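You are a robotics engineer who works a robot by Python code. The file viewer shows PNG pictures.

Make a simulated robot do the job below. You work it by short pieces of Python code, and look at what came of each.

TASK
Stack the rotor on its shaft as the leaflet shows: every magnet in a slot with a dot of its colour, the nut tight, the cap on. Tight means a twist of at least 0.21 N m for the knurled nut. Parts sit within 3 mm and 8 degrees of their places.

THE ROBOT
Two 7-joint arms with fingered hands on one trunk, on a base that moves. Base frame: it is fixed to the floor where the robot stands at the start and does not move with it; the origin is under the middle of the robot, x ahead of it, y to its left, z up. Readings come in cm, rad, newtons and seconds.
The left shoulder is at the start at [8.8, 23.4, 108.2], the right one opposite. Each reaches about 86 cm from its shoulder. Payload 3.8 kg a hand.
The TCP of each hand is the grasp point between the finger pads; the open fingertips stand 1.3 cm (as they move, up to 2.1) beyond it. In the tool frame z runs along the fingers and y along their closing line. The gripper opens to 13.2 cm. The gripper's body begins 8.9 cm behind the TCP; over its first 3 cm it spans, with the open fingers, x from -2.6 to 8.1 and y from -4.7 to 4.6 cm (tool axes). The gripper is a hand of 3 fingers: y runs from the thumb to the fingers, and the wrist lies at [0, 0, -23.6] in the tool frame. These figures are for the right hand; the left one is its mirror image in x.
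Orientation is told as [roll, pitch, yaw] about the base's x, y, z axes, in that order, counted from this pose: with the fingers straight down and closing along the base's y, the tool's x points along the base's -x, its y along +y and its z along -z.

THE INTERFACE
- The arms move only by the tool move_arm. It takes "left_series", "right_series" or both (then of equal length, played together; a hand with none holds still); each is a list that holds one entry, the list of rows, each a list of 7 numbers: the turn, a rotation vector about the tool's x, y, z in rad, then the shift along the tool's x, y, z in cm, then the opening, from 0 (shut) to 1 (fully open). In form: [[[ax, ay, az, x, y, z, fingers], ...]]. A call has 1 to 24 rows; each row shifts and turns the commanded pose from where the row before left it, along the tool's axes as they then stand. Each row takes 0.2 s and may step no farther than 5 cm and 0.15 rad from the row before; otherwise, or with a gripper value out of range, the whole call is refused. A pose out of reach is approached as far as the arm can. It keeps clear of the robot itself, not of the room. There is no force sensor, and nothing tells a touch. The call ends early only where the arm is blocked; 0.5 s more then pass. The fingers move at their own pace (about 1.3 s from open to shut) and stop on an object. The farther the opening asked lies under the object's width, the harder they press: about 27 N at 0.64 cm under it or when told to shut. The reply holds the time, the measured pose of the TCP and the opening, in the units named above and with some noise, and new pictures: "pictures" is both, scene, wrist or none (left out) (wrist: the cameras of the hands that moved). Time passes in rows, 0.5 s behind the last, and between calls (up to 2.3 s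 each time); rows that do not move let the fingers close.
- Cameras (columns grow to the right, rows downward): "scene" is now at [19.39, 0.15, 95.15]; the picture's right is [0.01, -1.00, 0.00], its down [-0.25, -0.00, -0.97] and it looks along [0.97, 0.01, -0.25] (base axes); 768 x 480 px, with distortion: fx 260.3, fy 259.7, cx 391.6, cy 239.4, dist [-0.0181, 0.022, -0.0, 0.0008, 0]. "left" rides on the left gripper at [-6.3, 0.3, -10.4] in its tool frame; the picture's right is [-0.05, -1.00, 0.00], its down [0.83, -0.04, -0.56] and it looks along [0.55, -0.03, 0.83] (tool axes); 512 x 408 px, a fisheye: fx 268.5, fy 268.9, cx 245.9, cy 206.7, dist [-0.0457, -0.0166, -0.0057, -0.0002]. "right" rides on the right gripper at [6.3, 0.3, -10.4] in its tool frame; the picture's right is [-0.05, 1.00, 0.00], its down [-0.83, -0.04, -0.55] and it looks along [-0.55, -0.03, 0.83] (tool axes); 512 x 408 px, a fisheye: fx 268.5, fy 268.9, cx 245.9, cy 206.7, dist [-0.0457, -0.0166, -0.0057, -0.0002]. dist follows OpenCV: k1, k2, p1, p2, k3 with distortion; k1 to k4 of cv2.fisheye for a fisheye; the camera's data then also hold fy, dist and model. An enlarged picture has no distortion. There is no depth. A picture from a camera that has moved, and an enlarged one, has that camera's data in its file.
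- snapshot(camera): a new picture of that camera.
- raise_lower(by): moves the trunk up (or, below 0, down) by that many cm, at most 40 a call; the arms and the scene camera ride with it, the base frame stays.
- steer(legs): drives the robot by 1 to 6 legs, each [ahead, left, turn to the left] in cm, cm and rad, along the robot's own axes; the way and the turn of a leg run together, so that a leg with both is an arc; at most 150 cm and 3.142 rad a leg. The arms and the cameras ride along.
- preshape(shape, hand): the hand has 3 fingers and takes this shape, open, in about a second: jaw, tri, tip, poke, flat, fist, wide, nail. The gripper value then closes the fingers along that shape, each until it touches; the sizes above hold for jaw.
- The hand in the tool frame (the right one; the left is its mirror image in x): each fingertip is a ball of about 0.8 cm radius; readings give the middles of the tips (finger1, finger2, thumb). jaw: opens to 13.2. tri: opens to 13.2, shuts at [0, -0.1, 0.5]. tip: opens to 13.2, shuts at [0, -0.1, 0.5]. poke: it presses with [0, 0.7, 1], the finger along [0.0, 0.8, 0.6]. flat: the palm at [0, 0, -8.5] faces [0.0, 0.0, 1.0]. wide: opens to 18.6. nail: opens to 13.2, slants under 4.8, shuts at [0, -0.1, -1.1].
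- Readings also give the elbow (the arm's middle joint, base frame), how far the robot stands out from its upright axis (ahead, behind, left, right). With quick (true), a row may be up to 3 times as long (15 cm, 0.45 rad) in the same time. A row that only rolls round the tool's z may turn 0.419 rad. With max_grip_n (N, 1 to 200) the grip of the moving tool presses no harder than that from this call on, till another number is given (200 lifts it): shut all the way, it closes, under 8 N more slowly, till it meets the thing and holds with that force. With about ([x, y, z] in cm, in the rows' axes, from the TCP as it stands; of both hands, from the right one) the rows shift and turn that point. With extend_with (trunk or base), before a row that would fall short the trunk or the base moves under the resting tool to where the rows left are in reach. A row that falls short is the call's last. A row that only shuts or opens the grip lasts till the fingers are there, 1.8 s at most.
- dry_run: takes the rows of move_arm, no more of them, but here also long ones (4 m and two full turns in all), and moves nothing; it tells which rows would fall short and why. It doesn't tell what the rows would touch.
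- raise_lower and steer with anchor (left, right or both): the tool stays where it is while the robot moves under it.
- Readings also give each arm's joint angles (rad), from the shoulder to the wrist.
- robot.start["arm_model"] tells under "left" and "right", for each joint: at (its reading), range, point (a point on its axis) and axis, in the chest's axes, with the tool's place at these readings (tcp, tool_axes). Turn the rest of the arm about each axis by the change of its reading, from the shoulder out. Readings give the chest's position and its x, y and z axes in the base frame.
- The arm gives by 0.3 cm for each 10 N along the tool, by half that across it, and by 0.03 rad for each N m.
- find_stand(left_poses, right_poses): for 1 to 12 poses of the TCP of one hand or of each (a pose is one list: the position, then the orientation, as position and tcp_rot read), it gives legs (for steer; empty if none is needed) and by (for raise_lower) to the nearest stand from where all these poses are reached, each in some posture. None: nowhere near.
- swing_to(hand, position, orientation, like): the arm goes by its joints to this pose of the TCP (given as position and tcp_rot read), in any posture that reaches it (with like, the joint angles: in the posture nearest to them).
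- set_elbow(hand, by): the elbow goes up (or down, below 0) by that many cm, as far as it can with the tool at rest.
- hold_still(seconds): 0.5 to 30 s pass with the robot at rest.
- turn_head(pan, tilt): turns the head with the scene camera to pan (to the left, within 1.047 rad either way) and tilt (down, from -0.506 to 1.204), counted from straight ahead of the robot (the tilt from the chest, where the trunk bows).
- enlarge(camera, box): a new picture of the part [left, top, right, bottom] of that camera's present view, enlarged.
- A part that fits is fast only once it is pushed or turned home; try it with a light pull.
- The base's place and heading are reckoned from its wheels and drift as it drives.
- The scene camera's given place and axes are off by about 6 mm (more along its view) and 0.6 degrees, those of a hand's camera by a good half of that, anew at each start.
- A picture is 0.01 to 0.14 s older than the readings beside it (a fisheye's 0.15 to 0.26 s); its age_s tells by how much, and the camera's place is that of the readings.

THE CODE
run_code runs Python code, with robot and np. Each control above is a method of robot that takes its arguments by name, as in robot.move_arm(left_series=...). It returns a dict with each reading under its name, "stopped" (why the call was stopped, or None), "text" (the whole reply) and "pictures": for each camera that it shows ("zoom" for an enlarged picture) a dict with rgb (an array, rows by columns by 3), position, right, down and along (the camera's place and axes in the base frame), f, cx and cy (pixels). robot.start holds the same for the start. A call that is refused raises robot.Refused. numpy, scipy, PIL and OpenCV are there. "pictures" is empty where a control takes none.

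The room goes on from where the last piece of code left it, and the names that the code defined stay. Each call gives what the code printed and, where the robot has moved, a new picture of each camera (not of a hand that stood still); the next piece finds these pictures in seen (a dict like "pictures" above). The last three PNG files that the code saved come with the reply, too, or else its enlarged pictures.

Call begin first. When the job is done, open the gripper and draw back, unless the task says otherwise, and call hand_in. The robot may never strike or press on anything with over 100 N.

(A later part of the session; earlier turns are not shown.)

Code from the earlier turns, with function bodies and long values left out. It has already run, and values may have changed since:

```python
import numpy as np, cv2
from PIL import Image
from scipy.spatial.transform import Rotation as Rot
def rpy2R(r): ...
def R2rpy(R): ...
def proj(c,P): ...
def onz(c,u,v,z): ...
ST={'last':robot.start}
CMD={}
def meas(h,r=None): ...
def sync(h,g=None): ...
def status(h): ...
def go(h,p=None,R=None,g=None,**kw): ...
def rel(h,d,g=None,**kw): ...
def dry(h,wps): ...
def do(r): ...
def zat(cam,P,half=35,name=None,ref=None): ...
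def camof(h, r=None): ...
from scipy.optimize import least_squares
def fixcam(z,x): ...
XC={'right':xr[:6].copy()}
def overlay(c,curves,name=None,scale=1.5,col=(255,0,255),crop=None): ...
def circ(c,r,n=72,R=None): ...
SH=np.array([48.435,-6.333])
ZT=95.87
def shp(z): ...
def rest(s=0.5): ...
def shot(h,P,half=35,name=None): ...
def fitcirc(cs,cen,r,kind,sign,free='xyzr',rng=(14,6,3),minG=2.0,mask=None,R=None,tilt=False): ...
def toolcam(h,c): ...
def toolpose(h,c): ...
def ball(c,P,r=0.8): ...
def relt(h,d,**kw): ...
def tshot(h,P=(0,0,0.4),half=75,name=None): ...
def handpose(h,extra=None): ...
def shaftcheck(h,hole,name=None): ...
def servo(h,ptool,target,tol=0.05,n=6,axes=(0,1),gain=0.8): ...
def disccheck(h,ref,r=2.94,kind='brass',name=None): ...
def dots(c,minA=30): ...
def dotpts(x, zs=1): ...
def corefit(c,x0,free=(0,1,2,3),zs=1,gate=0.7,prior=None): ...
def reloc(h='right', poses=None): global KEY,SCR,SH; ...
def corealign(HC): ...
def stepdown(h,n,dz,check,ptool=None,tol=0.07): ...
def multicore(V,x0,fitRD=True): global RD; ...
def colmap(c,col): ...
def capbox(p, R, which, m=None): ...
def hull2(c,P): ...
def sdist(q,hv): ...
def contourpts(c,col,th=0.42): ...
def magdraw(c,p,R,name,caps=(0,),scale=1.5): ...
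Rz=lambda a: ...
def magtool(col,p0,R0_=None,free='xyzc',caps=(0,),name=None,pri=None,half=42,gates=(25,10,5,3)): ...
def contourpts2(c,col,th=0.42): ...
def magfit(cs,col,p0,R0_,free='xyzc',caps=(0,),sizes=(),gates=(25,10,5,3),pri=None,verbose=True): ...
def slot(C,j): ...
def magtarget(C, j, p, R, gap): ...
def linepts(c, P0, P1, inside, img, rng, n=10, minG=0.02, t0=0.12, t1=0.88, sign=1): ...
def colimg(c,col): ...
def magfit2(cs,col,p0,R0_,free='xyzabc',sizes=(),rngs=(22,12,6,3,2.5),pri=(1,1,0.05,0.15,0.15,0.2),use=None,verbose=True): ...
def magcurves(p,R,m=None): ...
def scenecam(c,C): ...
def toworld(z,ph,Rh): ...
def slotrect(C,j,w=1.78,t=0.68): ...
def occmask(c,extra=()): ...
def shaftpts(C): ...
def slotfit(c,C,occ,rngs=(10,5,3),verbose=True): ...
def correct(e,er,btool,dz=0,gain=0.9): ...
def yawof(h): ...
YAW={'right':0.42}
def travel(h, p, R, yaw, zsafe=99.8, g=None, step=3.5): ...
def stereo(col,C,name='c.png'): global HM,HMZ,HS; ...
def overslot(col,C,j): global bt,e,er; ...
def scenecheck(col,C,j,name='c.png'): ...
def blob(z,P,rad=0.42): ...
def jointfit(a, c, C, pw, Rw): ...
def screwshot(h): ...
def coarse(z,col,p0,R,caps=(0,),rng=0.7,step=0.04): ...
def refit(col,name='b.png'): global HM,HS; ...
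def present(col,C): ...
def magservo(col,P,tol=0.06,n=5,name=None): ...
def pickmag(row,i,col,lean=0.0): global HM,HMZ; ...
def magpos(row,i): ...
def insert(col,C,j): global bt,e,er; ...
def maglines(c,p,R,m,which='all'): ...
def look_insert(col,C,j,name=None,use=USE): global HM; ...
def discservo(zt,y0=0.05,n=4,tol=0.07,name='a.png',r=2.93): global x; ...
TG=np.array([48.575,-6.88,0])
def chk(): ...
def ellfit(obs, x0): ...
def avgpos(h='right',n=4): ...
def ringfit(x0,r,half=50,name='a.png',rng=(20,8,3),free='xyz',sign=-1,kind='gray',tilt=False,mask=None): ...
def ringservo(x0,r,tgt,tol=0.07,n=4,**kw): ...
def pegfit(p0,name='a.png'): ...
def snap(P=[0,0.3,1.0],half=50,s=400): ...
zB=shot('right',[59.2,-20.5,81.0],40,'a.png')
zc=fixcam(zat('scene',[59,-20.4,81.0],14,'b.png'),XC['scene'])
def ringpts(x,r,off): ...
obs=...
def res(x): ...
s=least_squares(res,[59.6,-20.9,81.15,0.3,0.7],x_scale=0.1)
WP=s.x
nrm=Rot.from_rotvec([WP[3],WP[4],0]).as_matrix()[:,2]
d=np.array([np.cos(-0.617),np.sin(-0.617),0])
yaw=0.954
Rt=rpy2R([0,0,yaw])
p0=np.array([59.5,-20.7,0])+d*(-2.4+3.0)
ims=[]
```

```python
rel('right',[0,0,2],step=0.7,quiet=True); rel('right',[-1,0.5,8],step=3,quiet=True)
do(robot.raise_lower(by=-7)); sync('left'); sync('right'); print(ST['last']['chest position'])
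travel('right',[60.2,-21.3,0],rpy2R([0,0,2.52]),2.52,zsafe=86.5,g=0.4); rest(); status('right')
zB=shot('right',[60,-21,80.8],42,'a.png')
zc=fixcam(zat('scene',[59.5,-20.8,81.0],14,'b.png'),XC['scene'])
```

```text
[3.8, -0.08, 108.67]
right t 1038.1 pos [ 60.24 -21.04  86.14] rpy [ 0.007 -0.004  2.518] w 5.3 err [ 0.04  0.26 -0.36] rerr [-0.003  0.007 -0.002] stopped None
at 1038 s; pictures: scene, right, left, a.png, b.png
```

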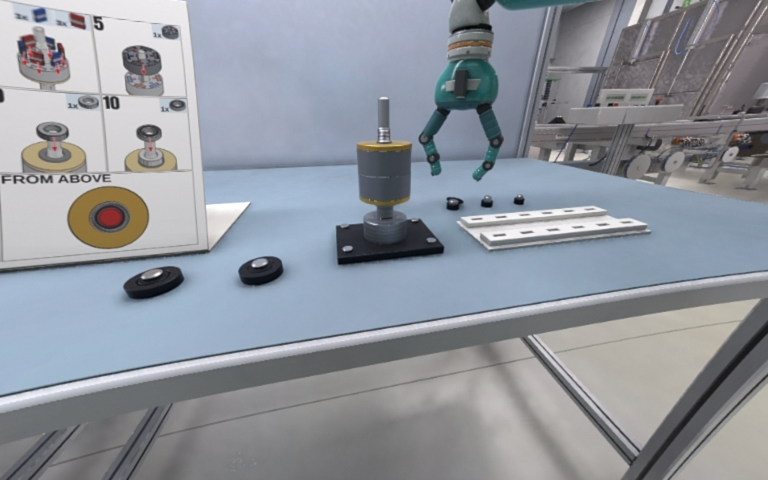

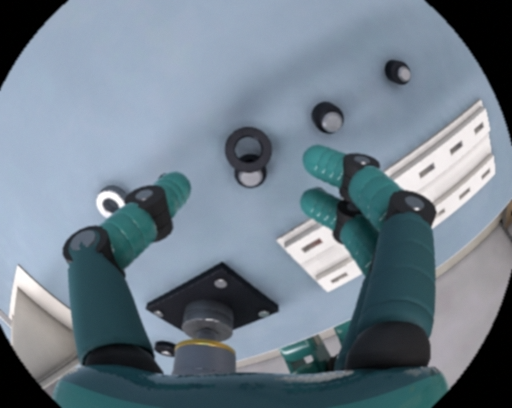

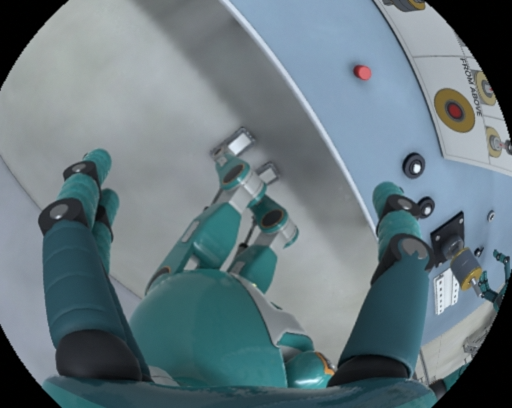

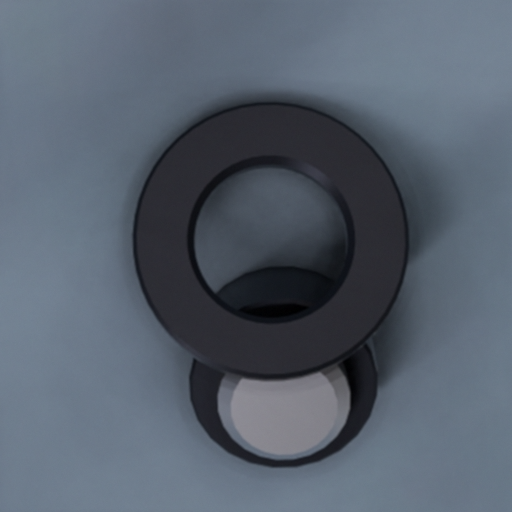

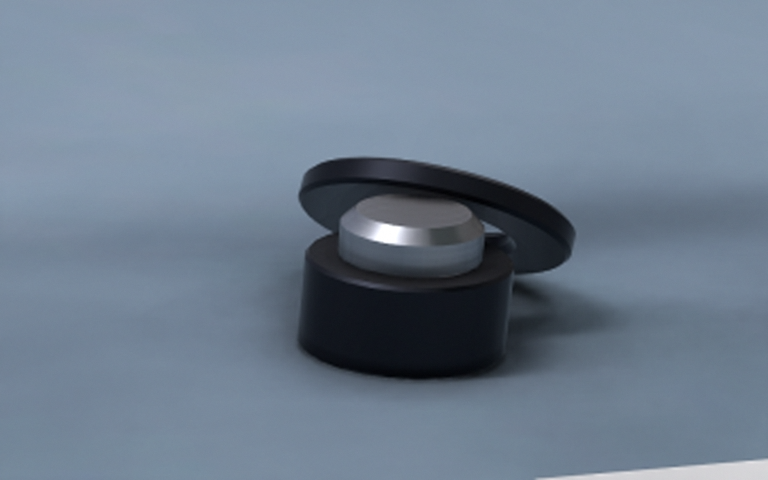

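```python
pa=avgpos(); Rm=meas('right')[1]
cn=camof('right')
print('peg1',onz(zB,283.5,409,81.62) if True else '', 'washer',onz(zB,271,240,81.1),'peg2',onz(cn,332,122,81.62),'nut',onz(cn,110,206,81.0))
print(pa)
for nm,P in [('peg1',onz(zB,283.5,409,81.62)),('w',onz(zB,271,240,81.1)),('peg2',onz(cn,332,122,81.62))]: print(nm,Rm.T@(P-pa))
```

```text
peg1 [ 58.602 -20.123  81.62 ] washer [ 60.093 -21.122  81.1  ] peg2 [ 58.814 -26.51   81.62 ] nut [ 63.522 -10.654  81.   ]
[ 60.24 -21.05  86.13]
peg1 [-1.853  0.172  4.519]
w [-0.058  0.109  5.031]
peg2 [2.048 5.234 4.539]
at 1040 s; pictures: scene
```

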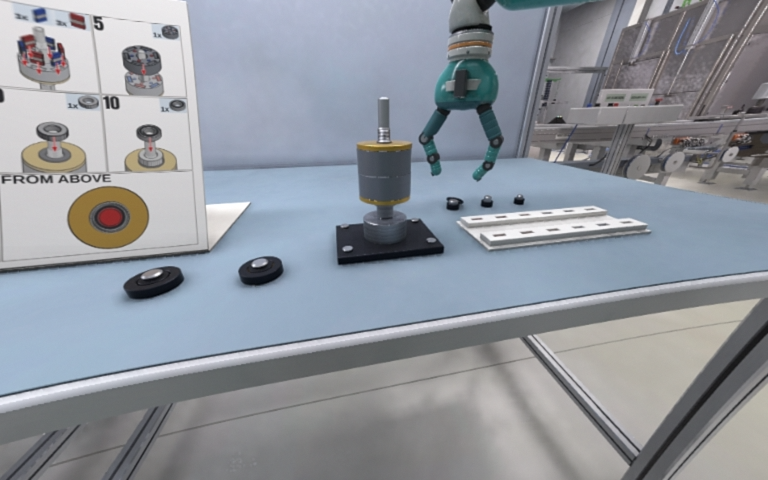

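```python
relt('right',[1.5,-0.35,0],g=0.33,quiet=True) if False else rel('right',CMD['right']['R']@np.array([1.5,-0.35,0]),g=0.33,quiet=True)
rel('right',[0,0,-3.3],step=1,quiet=True); pa=avgpos(n=2); print(pa)
ims=[]; snap([-1,1.5,1.5],70)
rel('right',[0,0,81.68-pa[2]],step=0.4,quiet=True); pa=avgpos(n=2); print(pa); snap([-1,1.5,1.0],70)
for i in range(2):
    relt('right',[0,-0.7,0],step=0.2,quiet=True); rest(); snap([-1,1.5,1.0],70)
Image.fromarray(np.hstack(ims)).save('a.png')
zat('scene',[60,-21,81.2],20,'b.png'); status('right')
```

```text
[ 61.475 -21.685  83.04 ]
[ 61.7   -21.84   81.645]
right t 1048.1 pos [ 62.3  -20.65  81.4 ] rpy [ 0.006 -0.004  2.519] w 4.44 err [-0.139  0.101 -0.44 ] rerr [-0.003  0.007 -0.001] stopped None
at 1048 s; pictures: scene, right, a.png, b.png
```

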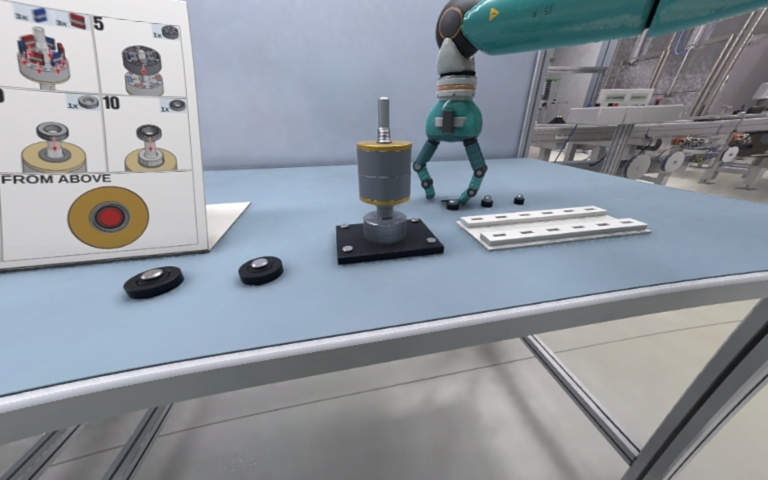

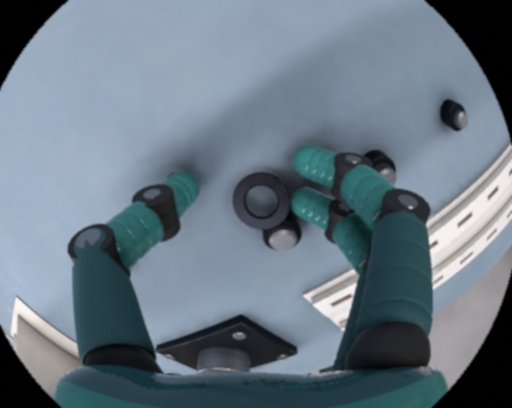

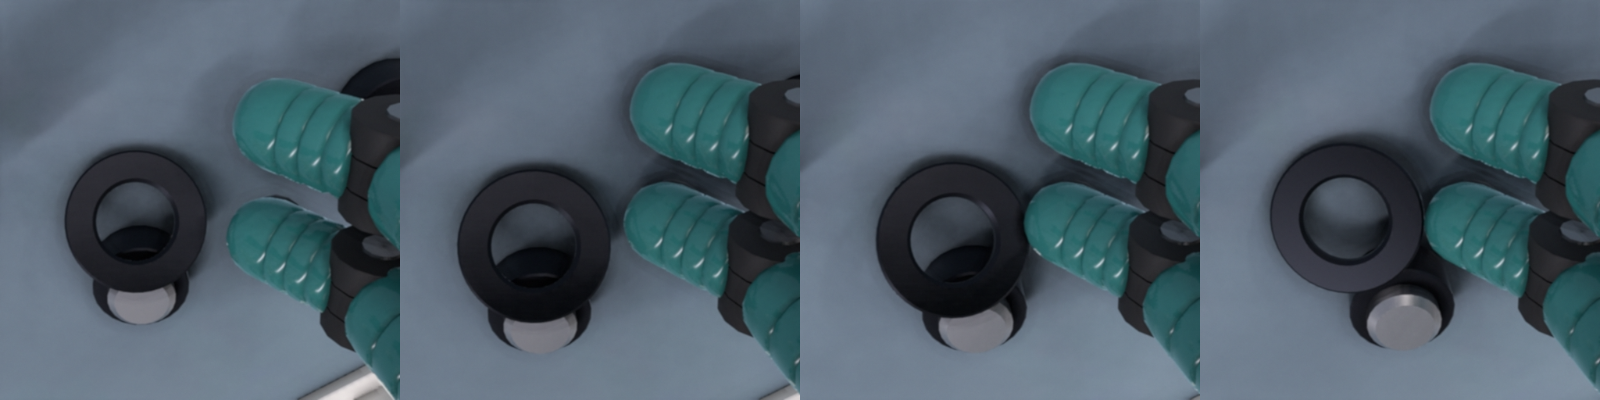

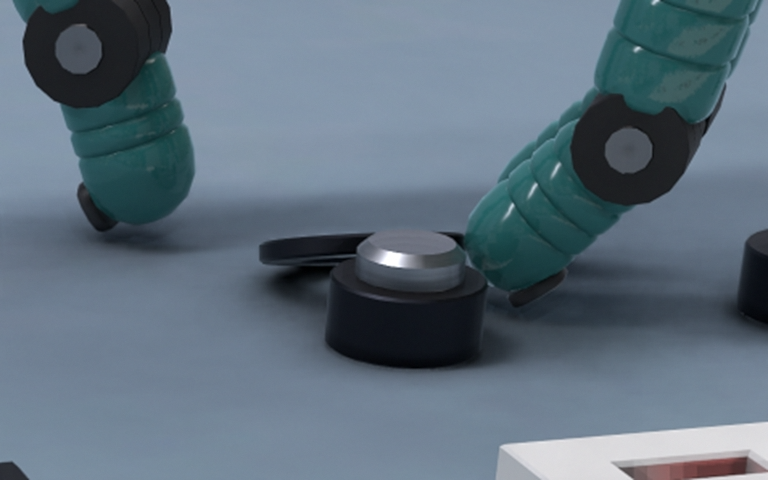

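```python
ims=[]
for i in range(3):
    relt('right',[0.1,-0.6,0],step=0.2,quiet=True); rest(); snap([-1,1.5,1.0],70)
Image.fromarray(np.hstack(ims)).save('a.png')
zat('scene',[61,-20,81.0],20,'b.png'); status('right')
```

```text
right t 1052.9 pos [ 63.68 -19.41  81.65] rpy [ 0.006 -0.004  2.519] w 4.44 err [-0.051  0.052 -0.19 ] rerr [-0.003  0.007 -0.001] stopped None
at 1053 s; pictures: scene, right, a.png, b.png
```

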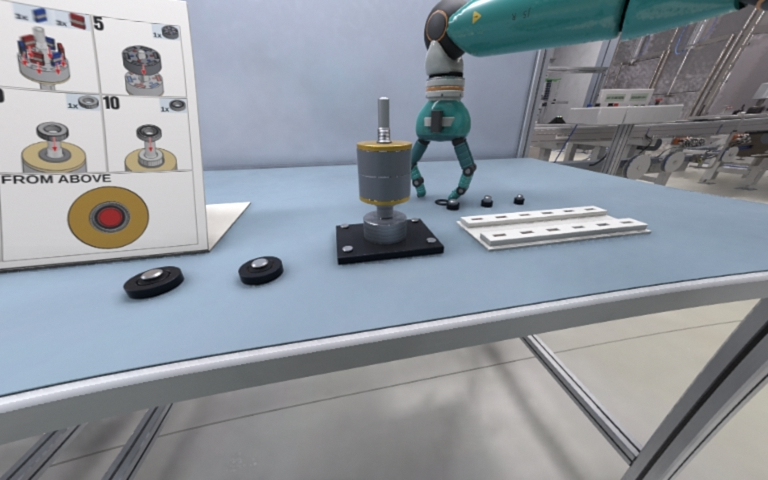

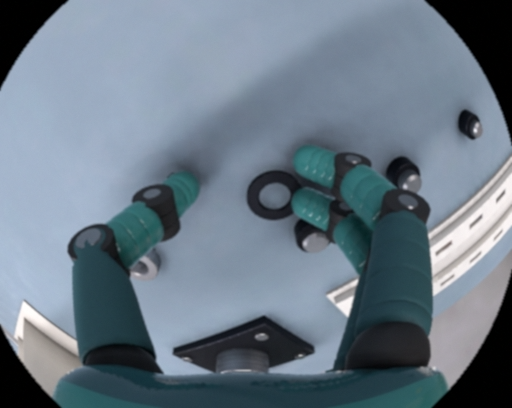

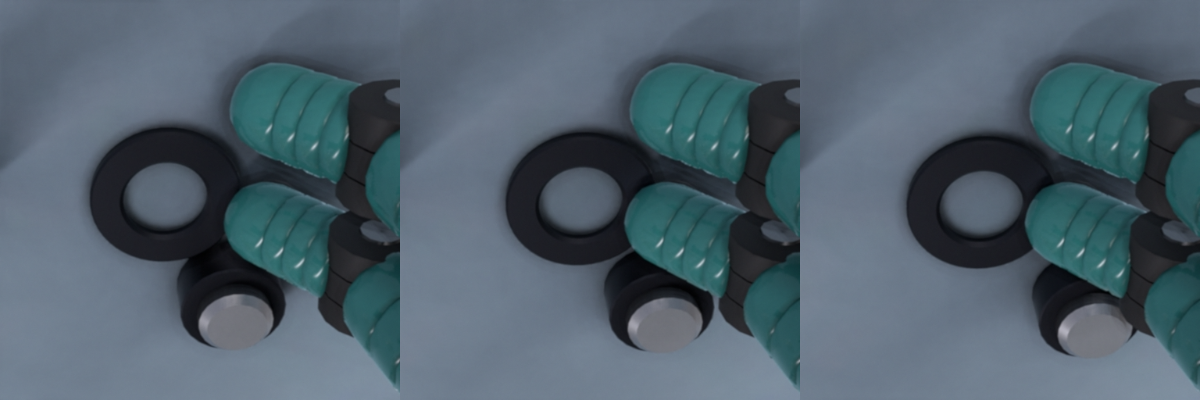

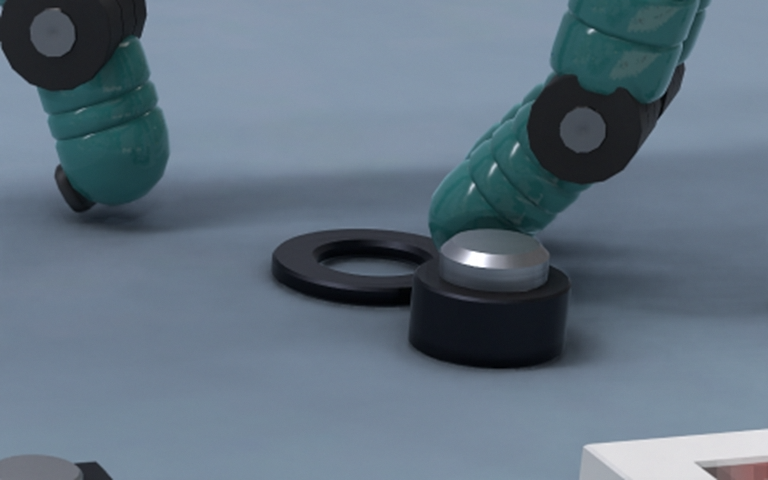

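```python
relt('right',[0.1,0.3,-0.5],step=0.3,quiet=True); rel('right',[-1,0,5],step=1.5,quiet=True)
do(robot.preshape(shape='nail',hand='right')); CMD['right']['g']=1
go('right',g=0.33); rest()
zB=shot('right',[61.5,-19.5,80.3],48,'a.png')
Ww=fitcirc([zB],[61.9,-19.9,80.25],1.5,'gray',-1,free='xy',rng=(60,25,8,3)); overlay(zB,[circ(Ww[:3],1.5),circ([58.6,-20.2,81.0],1.08)],'a.png',1.3)
```

```text
right t 1058.2 pos [ 62.5  -19.62  86.9 ] rpy [ 0.007 -0.003  2.519] w 4.15 err [-0.137  0.144 -0.44 ] rerr [-0.004  0.007 -0.001] stopped None
circle [ 61.917 -19.775  80.25    1.5  ] n [90] med 0.12
at 1059 s; pictures: scene, right, a.png
```

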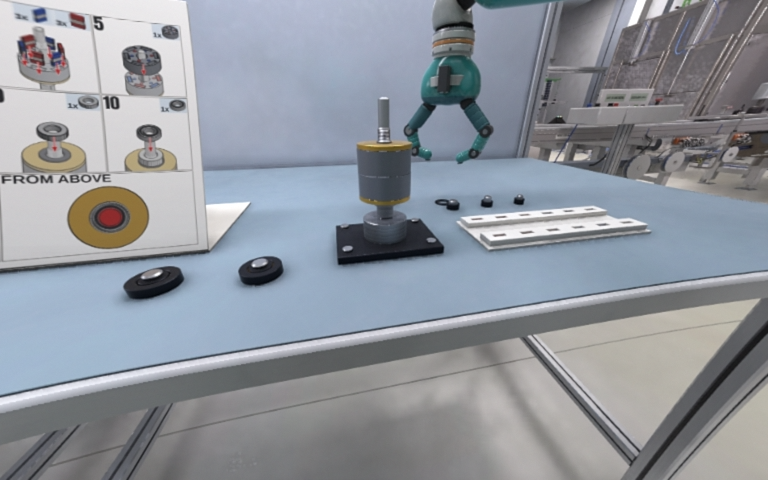

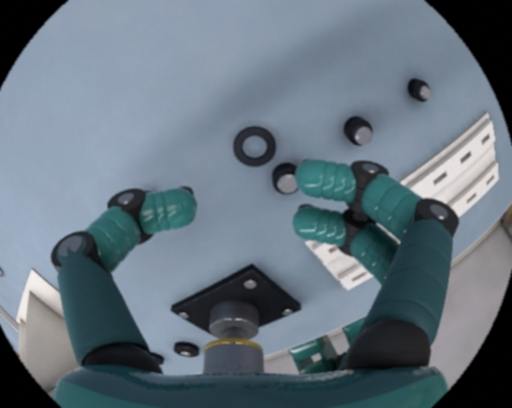

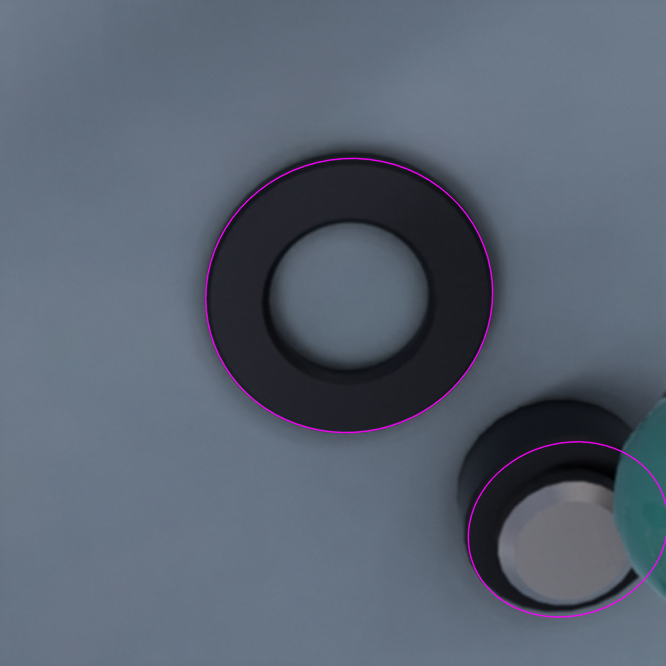

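```python
Rt=rpy2R([0,0,0.1])
travel('right',[61.92,-19.78,0],Rt,0.1,zsafe=86.5,g=0.31); go('right',[61.92,-19.78,82.5],step=1.5); pa=avgpos(n=3); Rm=meas('right')[1]
print(pa,ST['last']['right_fingertips'],R2rpy(Rm))
w0=Rm.T@(np.array([61.92,-19.78,80.25])-pa); print(w0)
xw,z=ringfit(w0,1.506,free='xyz',rng=(30,8,3))
zat('scene',[62,-19.8,81.0],20,'b.png');
```

```text
right t 1064.3 pos [ 61.9  -19.59  82.37] rpy [0.002 0.004 0.096] w 4.14 err [-0.02  0.19 -0.13] rerr [ 0.002  0.004 -0.004] stopped None
[ 61.89  -19.573  82.387] [[1.19, 2.84, -1.07], [-1.28, 2.94, -1.08], [0.02, -3.0, -1.18]] [0.002 0.004 0.098]
[-0.018 -0.213  2.136]
circle [ 0.261 -0.246  1.878  1.506] n [85] med 0.48
at 1066 s; pictures: scene, right, a.png, b.png
```

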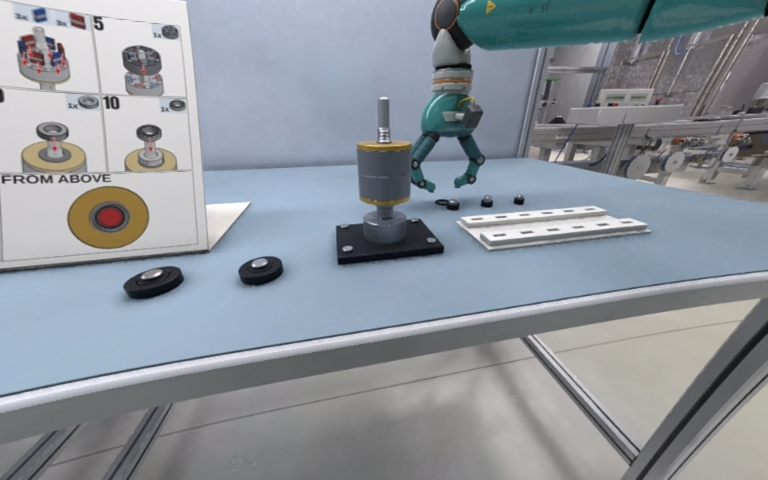

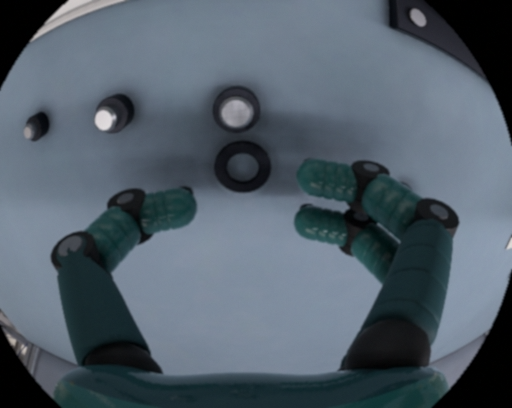

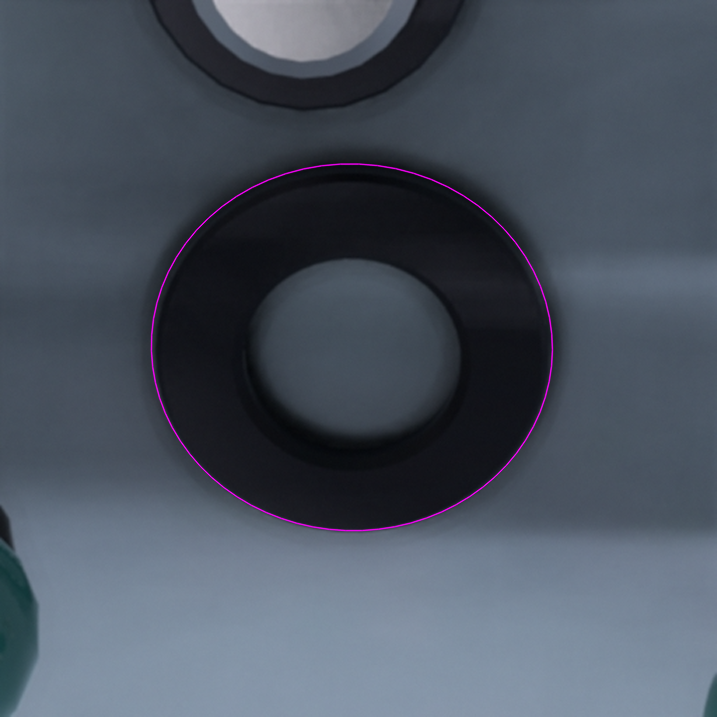

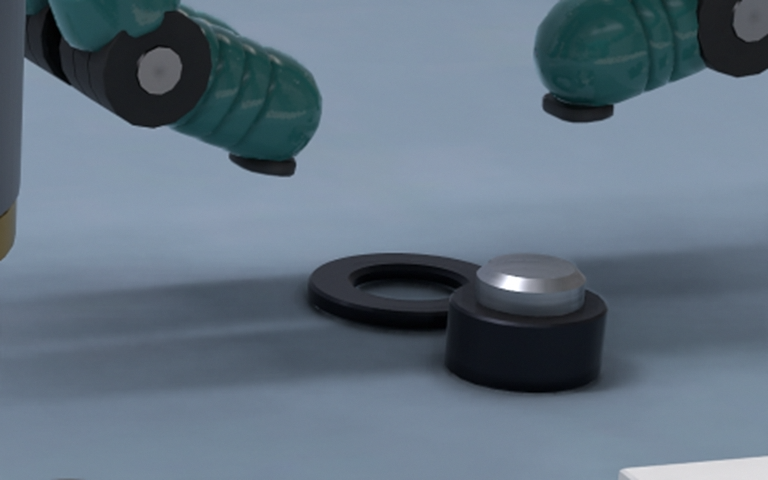

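```python
relt('right',[0.1,-0.28,0],quiet=True); rel('right',[0,0,-2.1],step=0.7,quiet=True); pa=avgpos(n=3); print(pa)
xw,z=ringfit([0,0.04,pa[2]-80.22],1.506,free='xyr',rng=(20,8,3))
zat('scene',[62,-19.8,80.6],16,'b.png');
```

```text
[ 61.68  -19.887  80.173]
circle [ 0.09   0.1   -0.047  1.552] n [82] med 0.67
at 1069 s; pictures: scene, right, a.png, b.png
```

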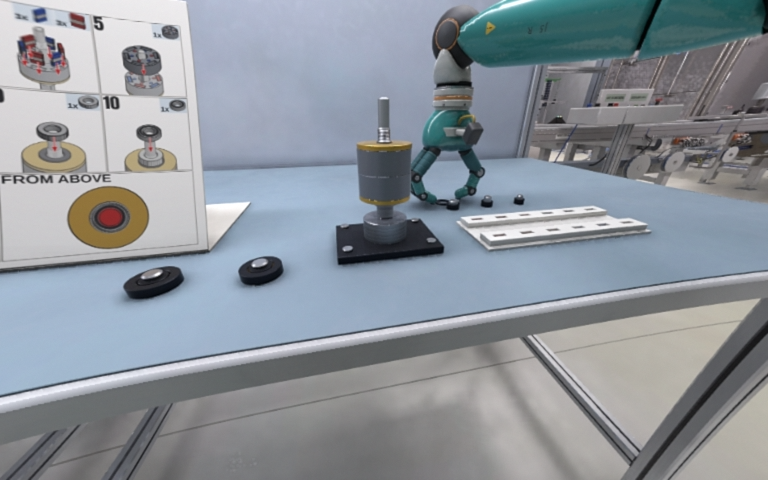

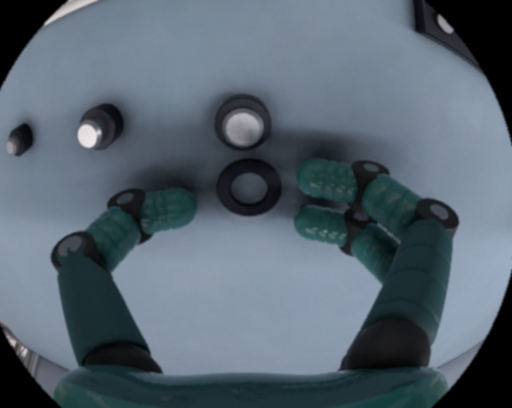

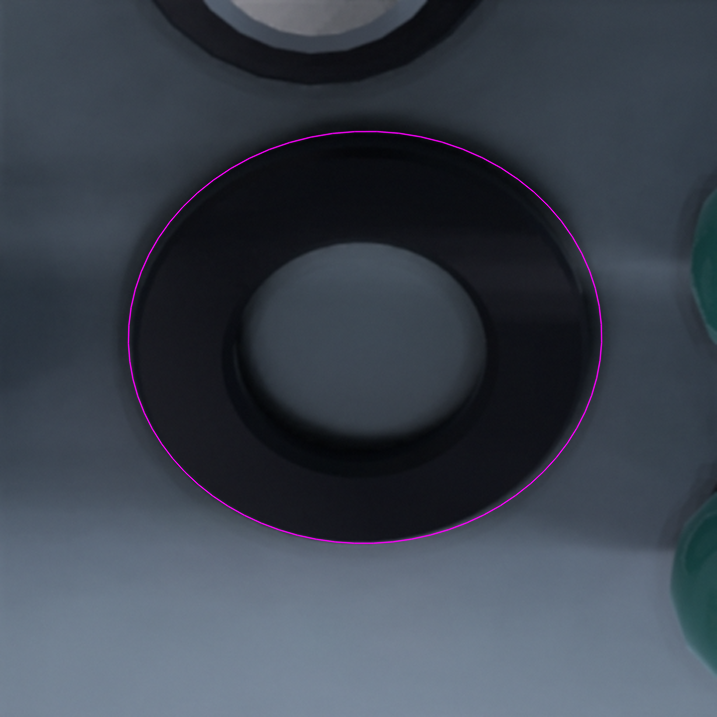

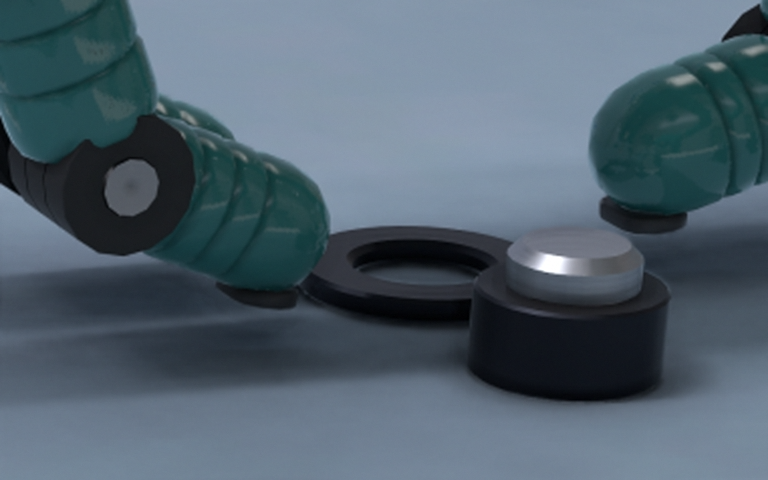

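```python
ims=[]
for dz in [0.25,0.15,0.12]:
    rel('right',[0,0,-dz],step=0.15,quiet=True); pa=avgpos(n=3); print(pa,pa-CMD['right']['p'],ST['last']['right_fingertips'])
    ims.append(zat('scene',[62,-19.8,80.6],16)['rgb'][140:400])
Image.fromarray(np.vstack(ims)).save('b.png')
```

```text
[ 61.827 -19.97   79.937] [-0.022  0.099 -0.213] [[1.19, 2.84, -1.07], [-1.28, 2.94, -1.08], [0.02, -3.0, -1.18]]
[ 61.82  -19.947  79.65 ] [-0.028  0.122 -0.35 ] [[1.19, 2.84, -1.07], [-1.28, 2.94, -1.08], [0.02, -3.0, -1.18]]
[ 61.84  -19.88   79.777] [-0.008  0.189 -0.103] [[1.19, 2.84, -1.07], [-1.18, 2.94, -1.13], [0.02, -3.0, -1.18]]
at 1075 s; pictures: scene, right, b.png
```

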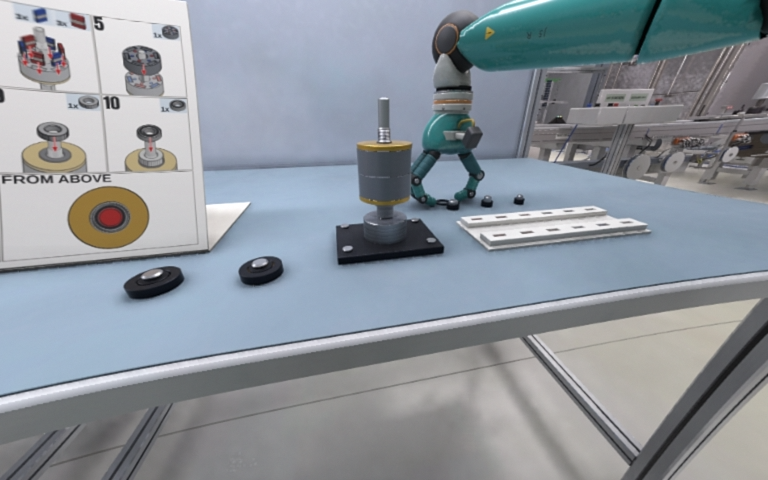

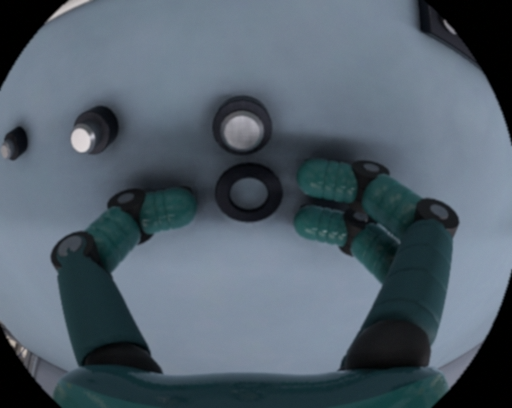

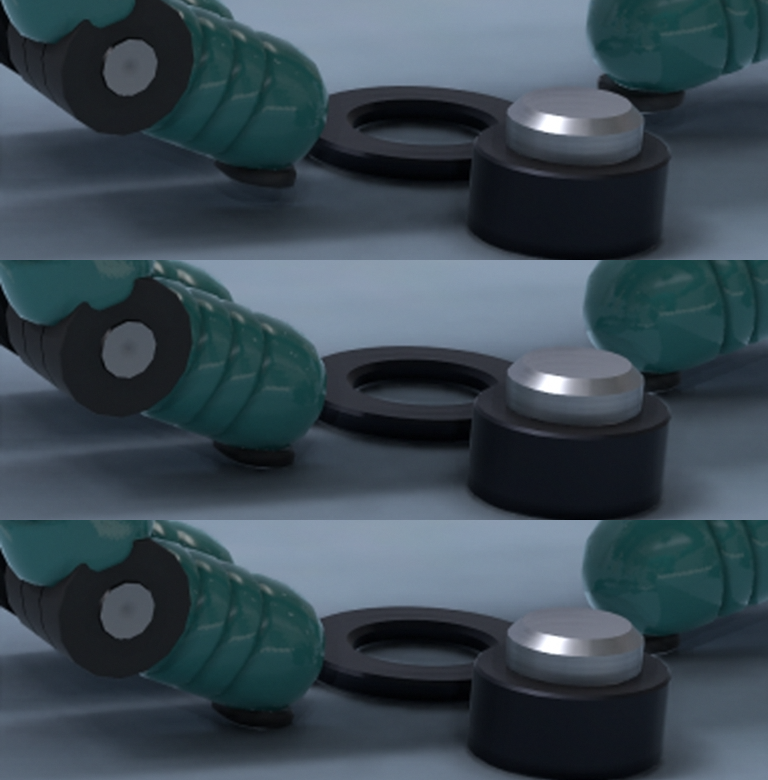

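```python
go('right',g=0.0,max_grip_n=5); rest(1.0); status('right'); print(ST['last']['right_fingertips'])
xw,z=ringfit([0,0.04,-0.5],1.506,free='xy',rng=(20,8,3))
zat('scene',[62,-19.8,80.6],16,'b.png');
```

```text
right t 1075.9 pos [ 61.89 -19.93  79.76] rpy [0.002 0.003 0.097] w 2.07 err [ 0.042  0.139 -0.12 ] rerr [ 0.002  0.003 -0.003] stopped None
right t 1076.9 pos [ 61.89 -19.91  79.74] rpy [0.002 0.003 0.099] w 1.93 err [ 0.042  0.159 -0.14 ] rerr [ 0.002  0.003 -0.001] stopped None
[[1.24, 1.62, -1.09], [-1.18, 1.59, -1.09], [-0.05, -2.08, -1.18]]
circle [ 0.077 -0.103 -0.5    1.506] n [31] med 0.6
at 1077 s; pictures: scene, right, a.png, b.png
```

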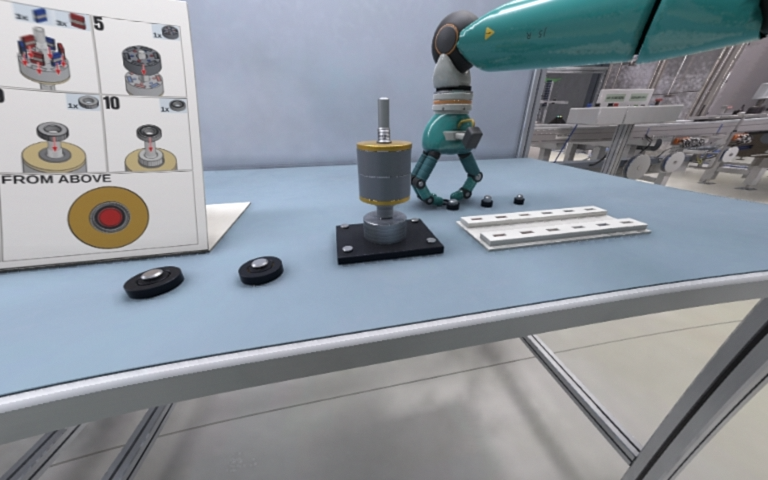

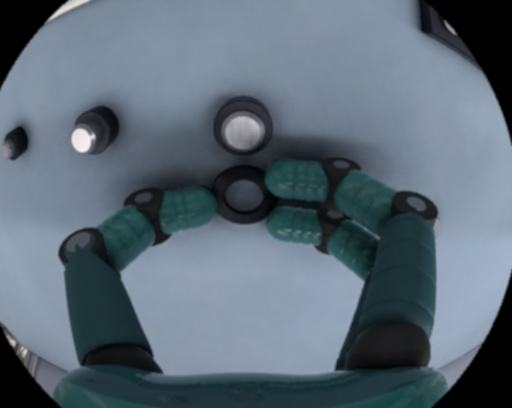

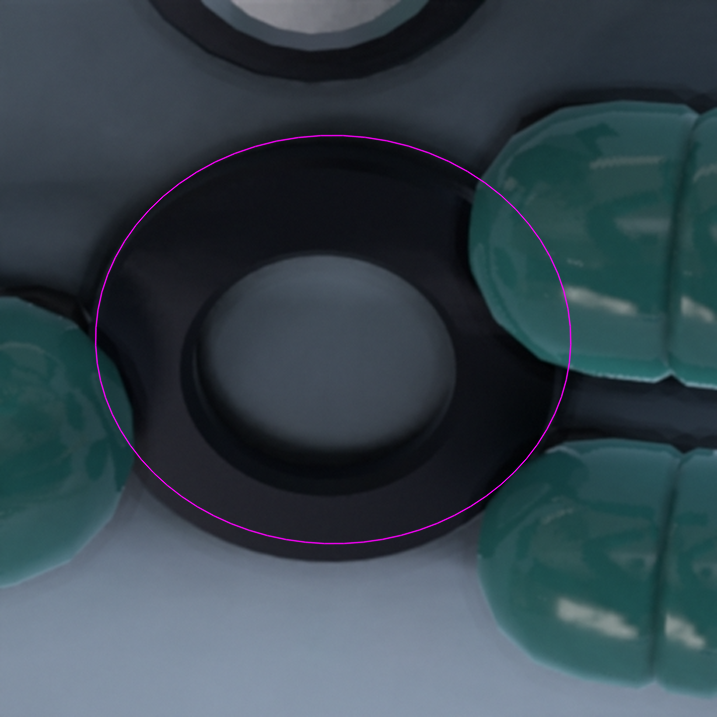

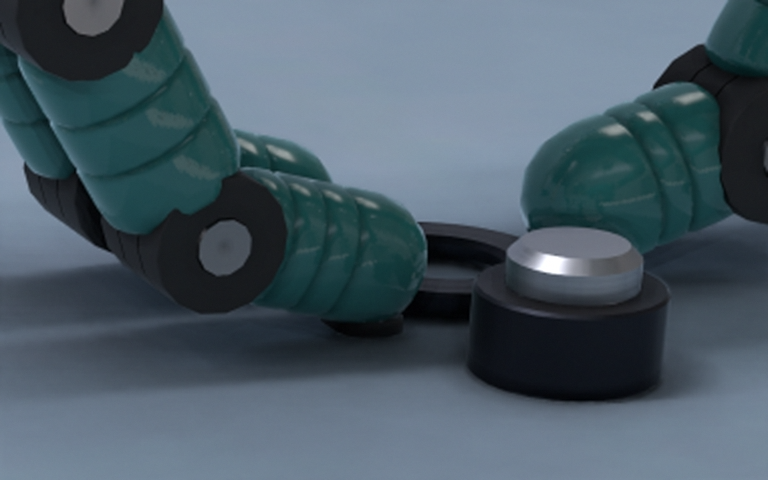

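```python
rel('right',[0,0,0.8],step=0.4); rest(1.0)
def holefit(x0,r=0.83,name='a.png',half=45):
    z=tshot('right',x0[:3],half); return z
z1=tshot('right',[0,-0.15,-0.5],45,'a.png'); zat('scene',[62,-19.8,81.2],16,'b.png')
rest(4); z2=tshot('right',[0,-0.15,-0.5],45,'c.png'); status('right')
```

```text
right t 1077.7 pos [ 61.71 -19.94  80.44] rpy [0.002 0.003 0.099] w 1.89 err [-0.138  0.129 -0.24 ] rerr [ 0.002  0.003 -0.001] stopped None
right t 1082.7 pos [ 61.72 -19.95  80.42] rpy [0.002 0.003 0.099] w 1.8 err [-0.128  0.119 -0.26 ] rerr [ 0.002  0.003 -0.001] stopped None
at 1083 s; pictures: scene, right, a.png, b.png, c.png
```

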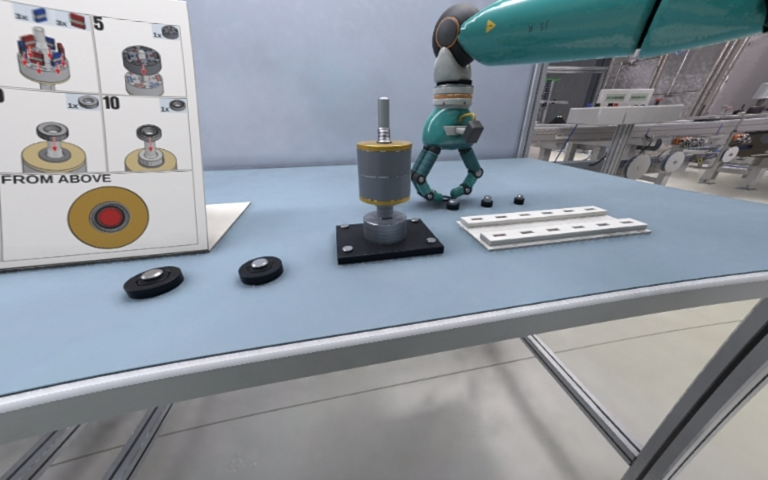

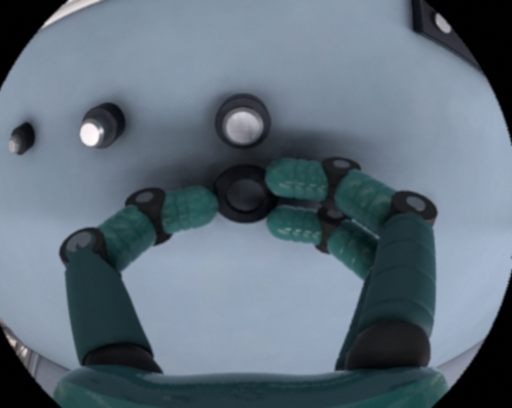

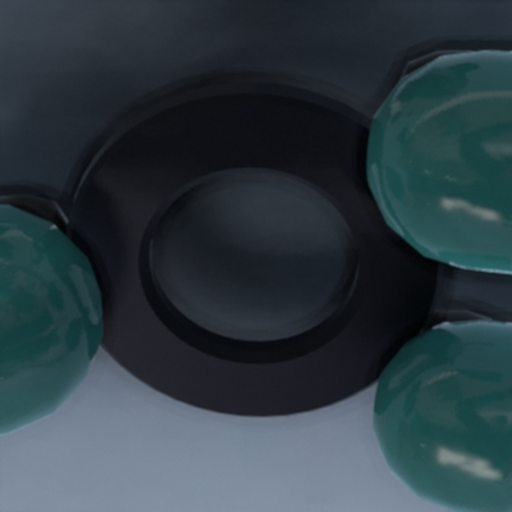

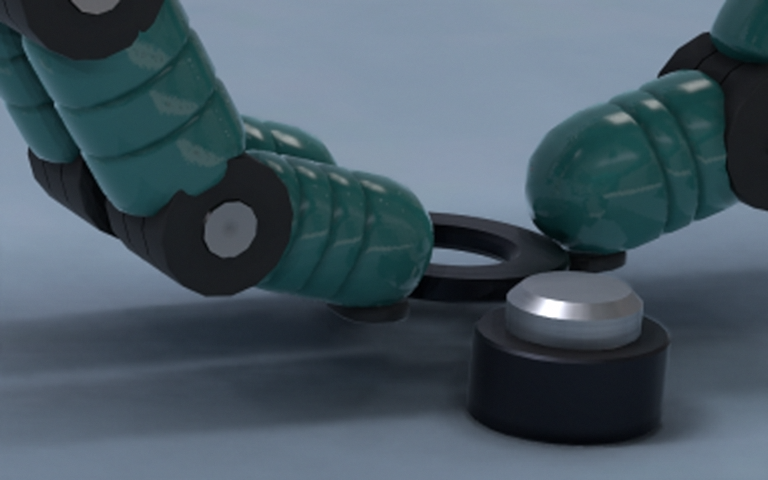

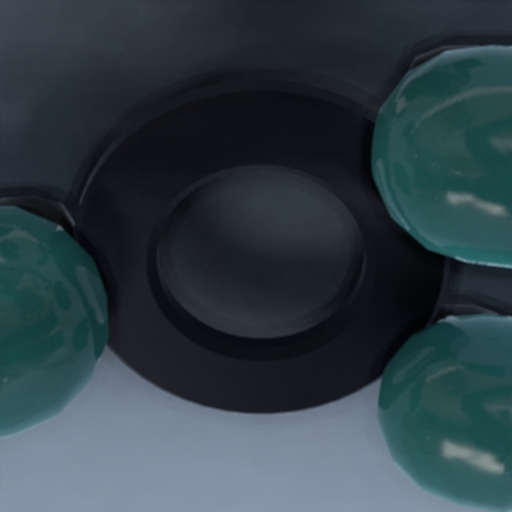

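```python
rel('right',[0.5,0,2.4],step=0.8,quiet=True); rest()
def wfit(x0,name='a.png'):
    z=tshot('right',[0,0,-0.5],45)
    m=lambda c,e,P: abs(P[1]-x0[1])<0.9 or (P[1]<x0[1] and P[0]>0.55)
    y=fitcirc([z],x0[:3],1.506,'gray',-1,free='xyz',rng=(20,8,3),mask=m)
    if name: overlay(z,[circ(y[:3],y[3])],name,1.3)
    return y
xw=wfit([0.05,-0.08,-0.4]); print(ST['last']['right_fingertips'])
rest(5); xw=wfit(xw,'b.png'); print(ST['last']['right_fingertips'])
```

```text
circle [ 0.094 -0.074 -0.697  1.506] n [44] med 0.31
[[1.1, 1.59, -1.04], [-1.15, 1.61, -1.11], [-0.05, -2.08, -1.18]]
circle [ 0.086 -0.077 -0.686  1.506] n [45] med 0.26
[[1.1, 1.59, -1.04], [-1.15, 1.61, -1.11], [-0.05, -2.08, -1.18]]
at 1089 s; pictures: scene, right, a.png, b.png
```

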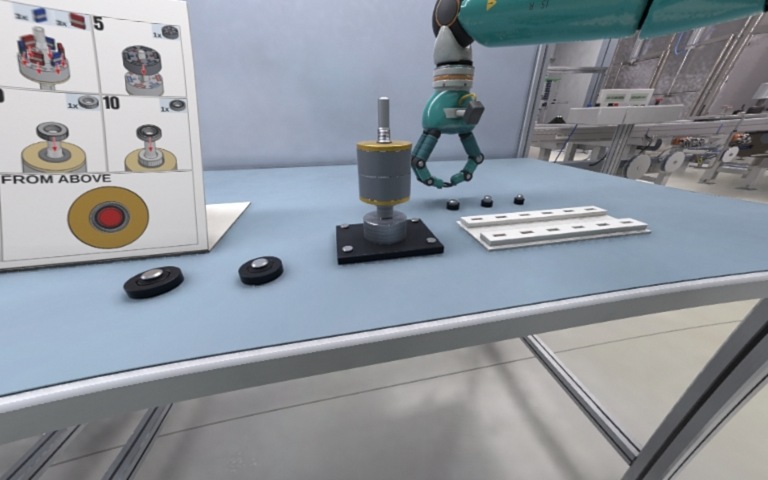

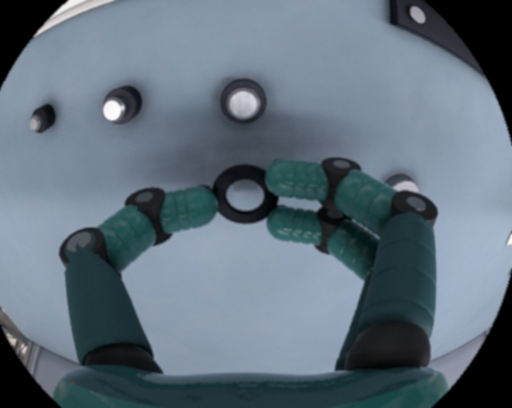

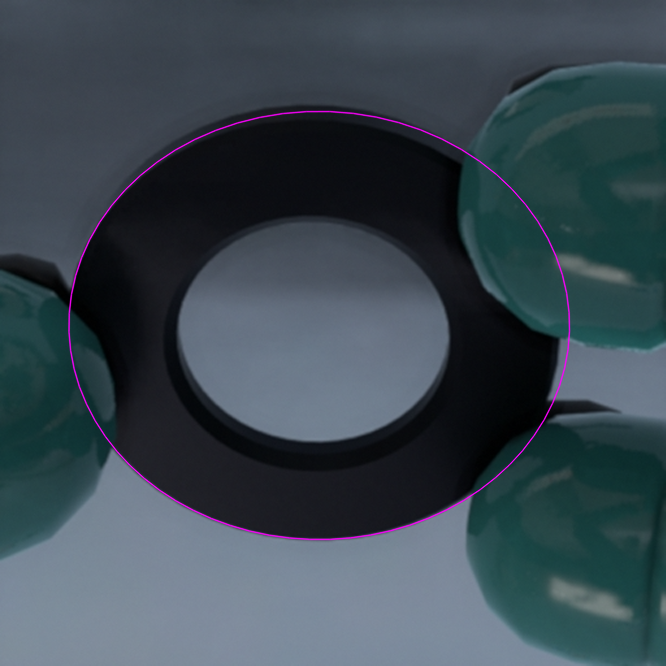

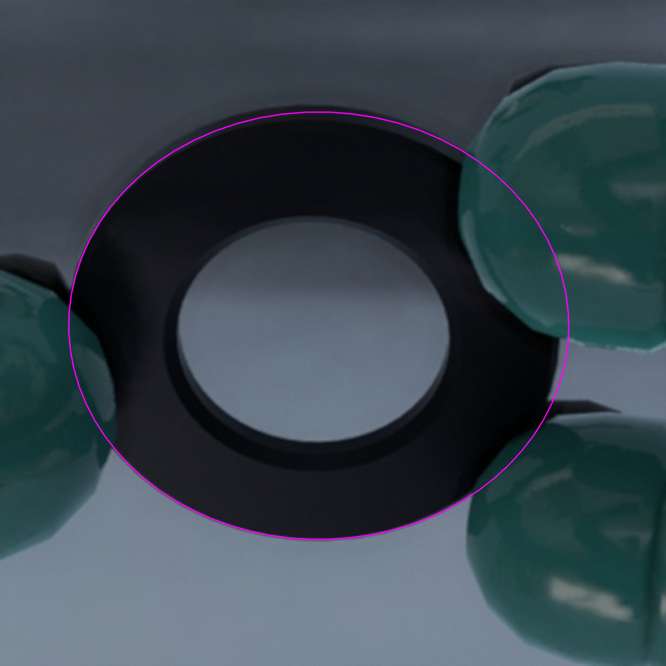

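```python
z=tshot('right',[0,0,-0.5],45)
hf=fitcirc([z],[0.0,-0.11,-0.33],0.8,'gray',1,free='xyr',rng=(20,8,3)); XW=np.r_[hf[:3]]
R=rpy2R([0,0,0.6]); p=TG-R@np.r_[XW[:2],0]
print(dry('right',[([61,-19,98.5],None,None),([p[0],p[1],98.5],R,None),([p[0],p[1],91.5],R,None)]) if False else '')
rel('right',[0,0,6],step=2,quiet=True)
travel('right',p,R,0.6,zsafe=98.5,step=2.5); rest(); status('right')
pp,Rh=servo('right',XW,TG,tol=0.1,n=2)
tshot('right',[0,0,0],60,'a.png');
```

```text
circle [-0.076 -0.106 -0.33   0.825] n [98] med 0.43

right t 1093.7 pos [48.47 -6.63 98.3 ] rpy [0.005 0.009 0.595] w 1.85 err [ 0.018  0.205 -0.2  ] rerr [-0.001  0.01  -0.005] stopped None
handpose [48.584 -6.63  98.262] [0.007 0.011 0.594] rms 0.13079054262179096 reading [48.47 -6.63 98.3 ]
   err [-0.135 -0.204 -0.   ]
handpose [48.518 -6.782 98.224] [-0.003  0.005  0.594] rms 0.04142782694806618 reading [48.3  -6.89 98.21]
   err [-0.066 -0.054 -0.   ]
at 1095 s; pictures: scene, right, a.png
```

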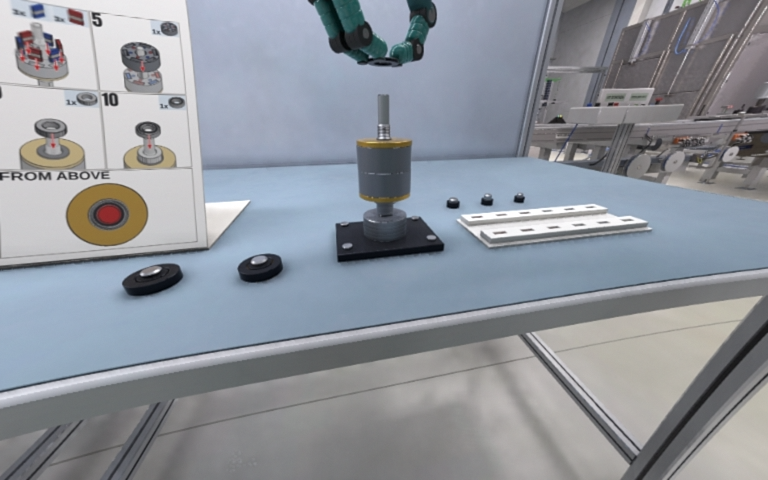

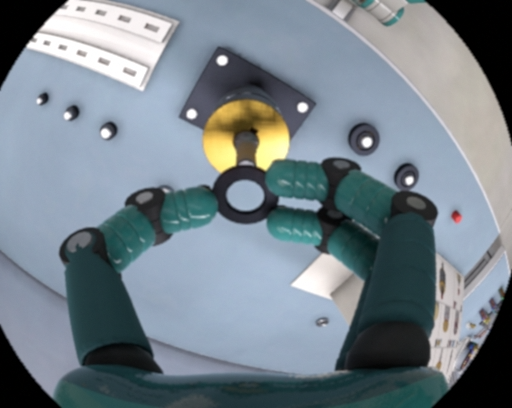

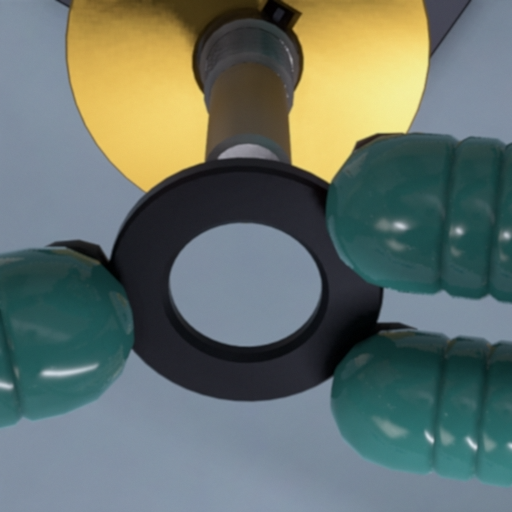

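```python
XW=np.array([-0.02,-0.10,-0.42])
rel('right',[0,0,-2.1],step=1,quiet=True); rest()
pp,Rh=servo('right',XW,TG,tol=0.06,n=3)
z=tshot('right',[0,0,0],45); t=Rh.T@(np.r_[TG[:2],ZT]-pp); print(t)
overlay(z,[circ(t,0.49),circ(XW,0.83)],'a.png',1.3)
zat('scene',np.r_[SH,95.5],22,'b.png');
```

```text
handpose [48.527 -6.75  96.24 ] [-0.002  0.002  0.594] rms 0.08844199363483198 reading [48.38 -6.71 96.24]
   err [-0.024 -0.06  -0.   ]
[ 0.032 -0.134  0.37 ]
at 1096 s; pictures: scene, right, a.png, b.png
```

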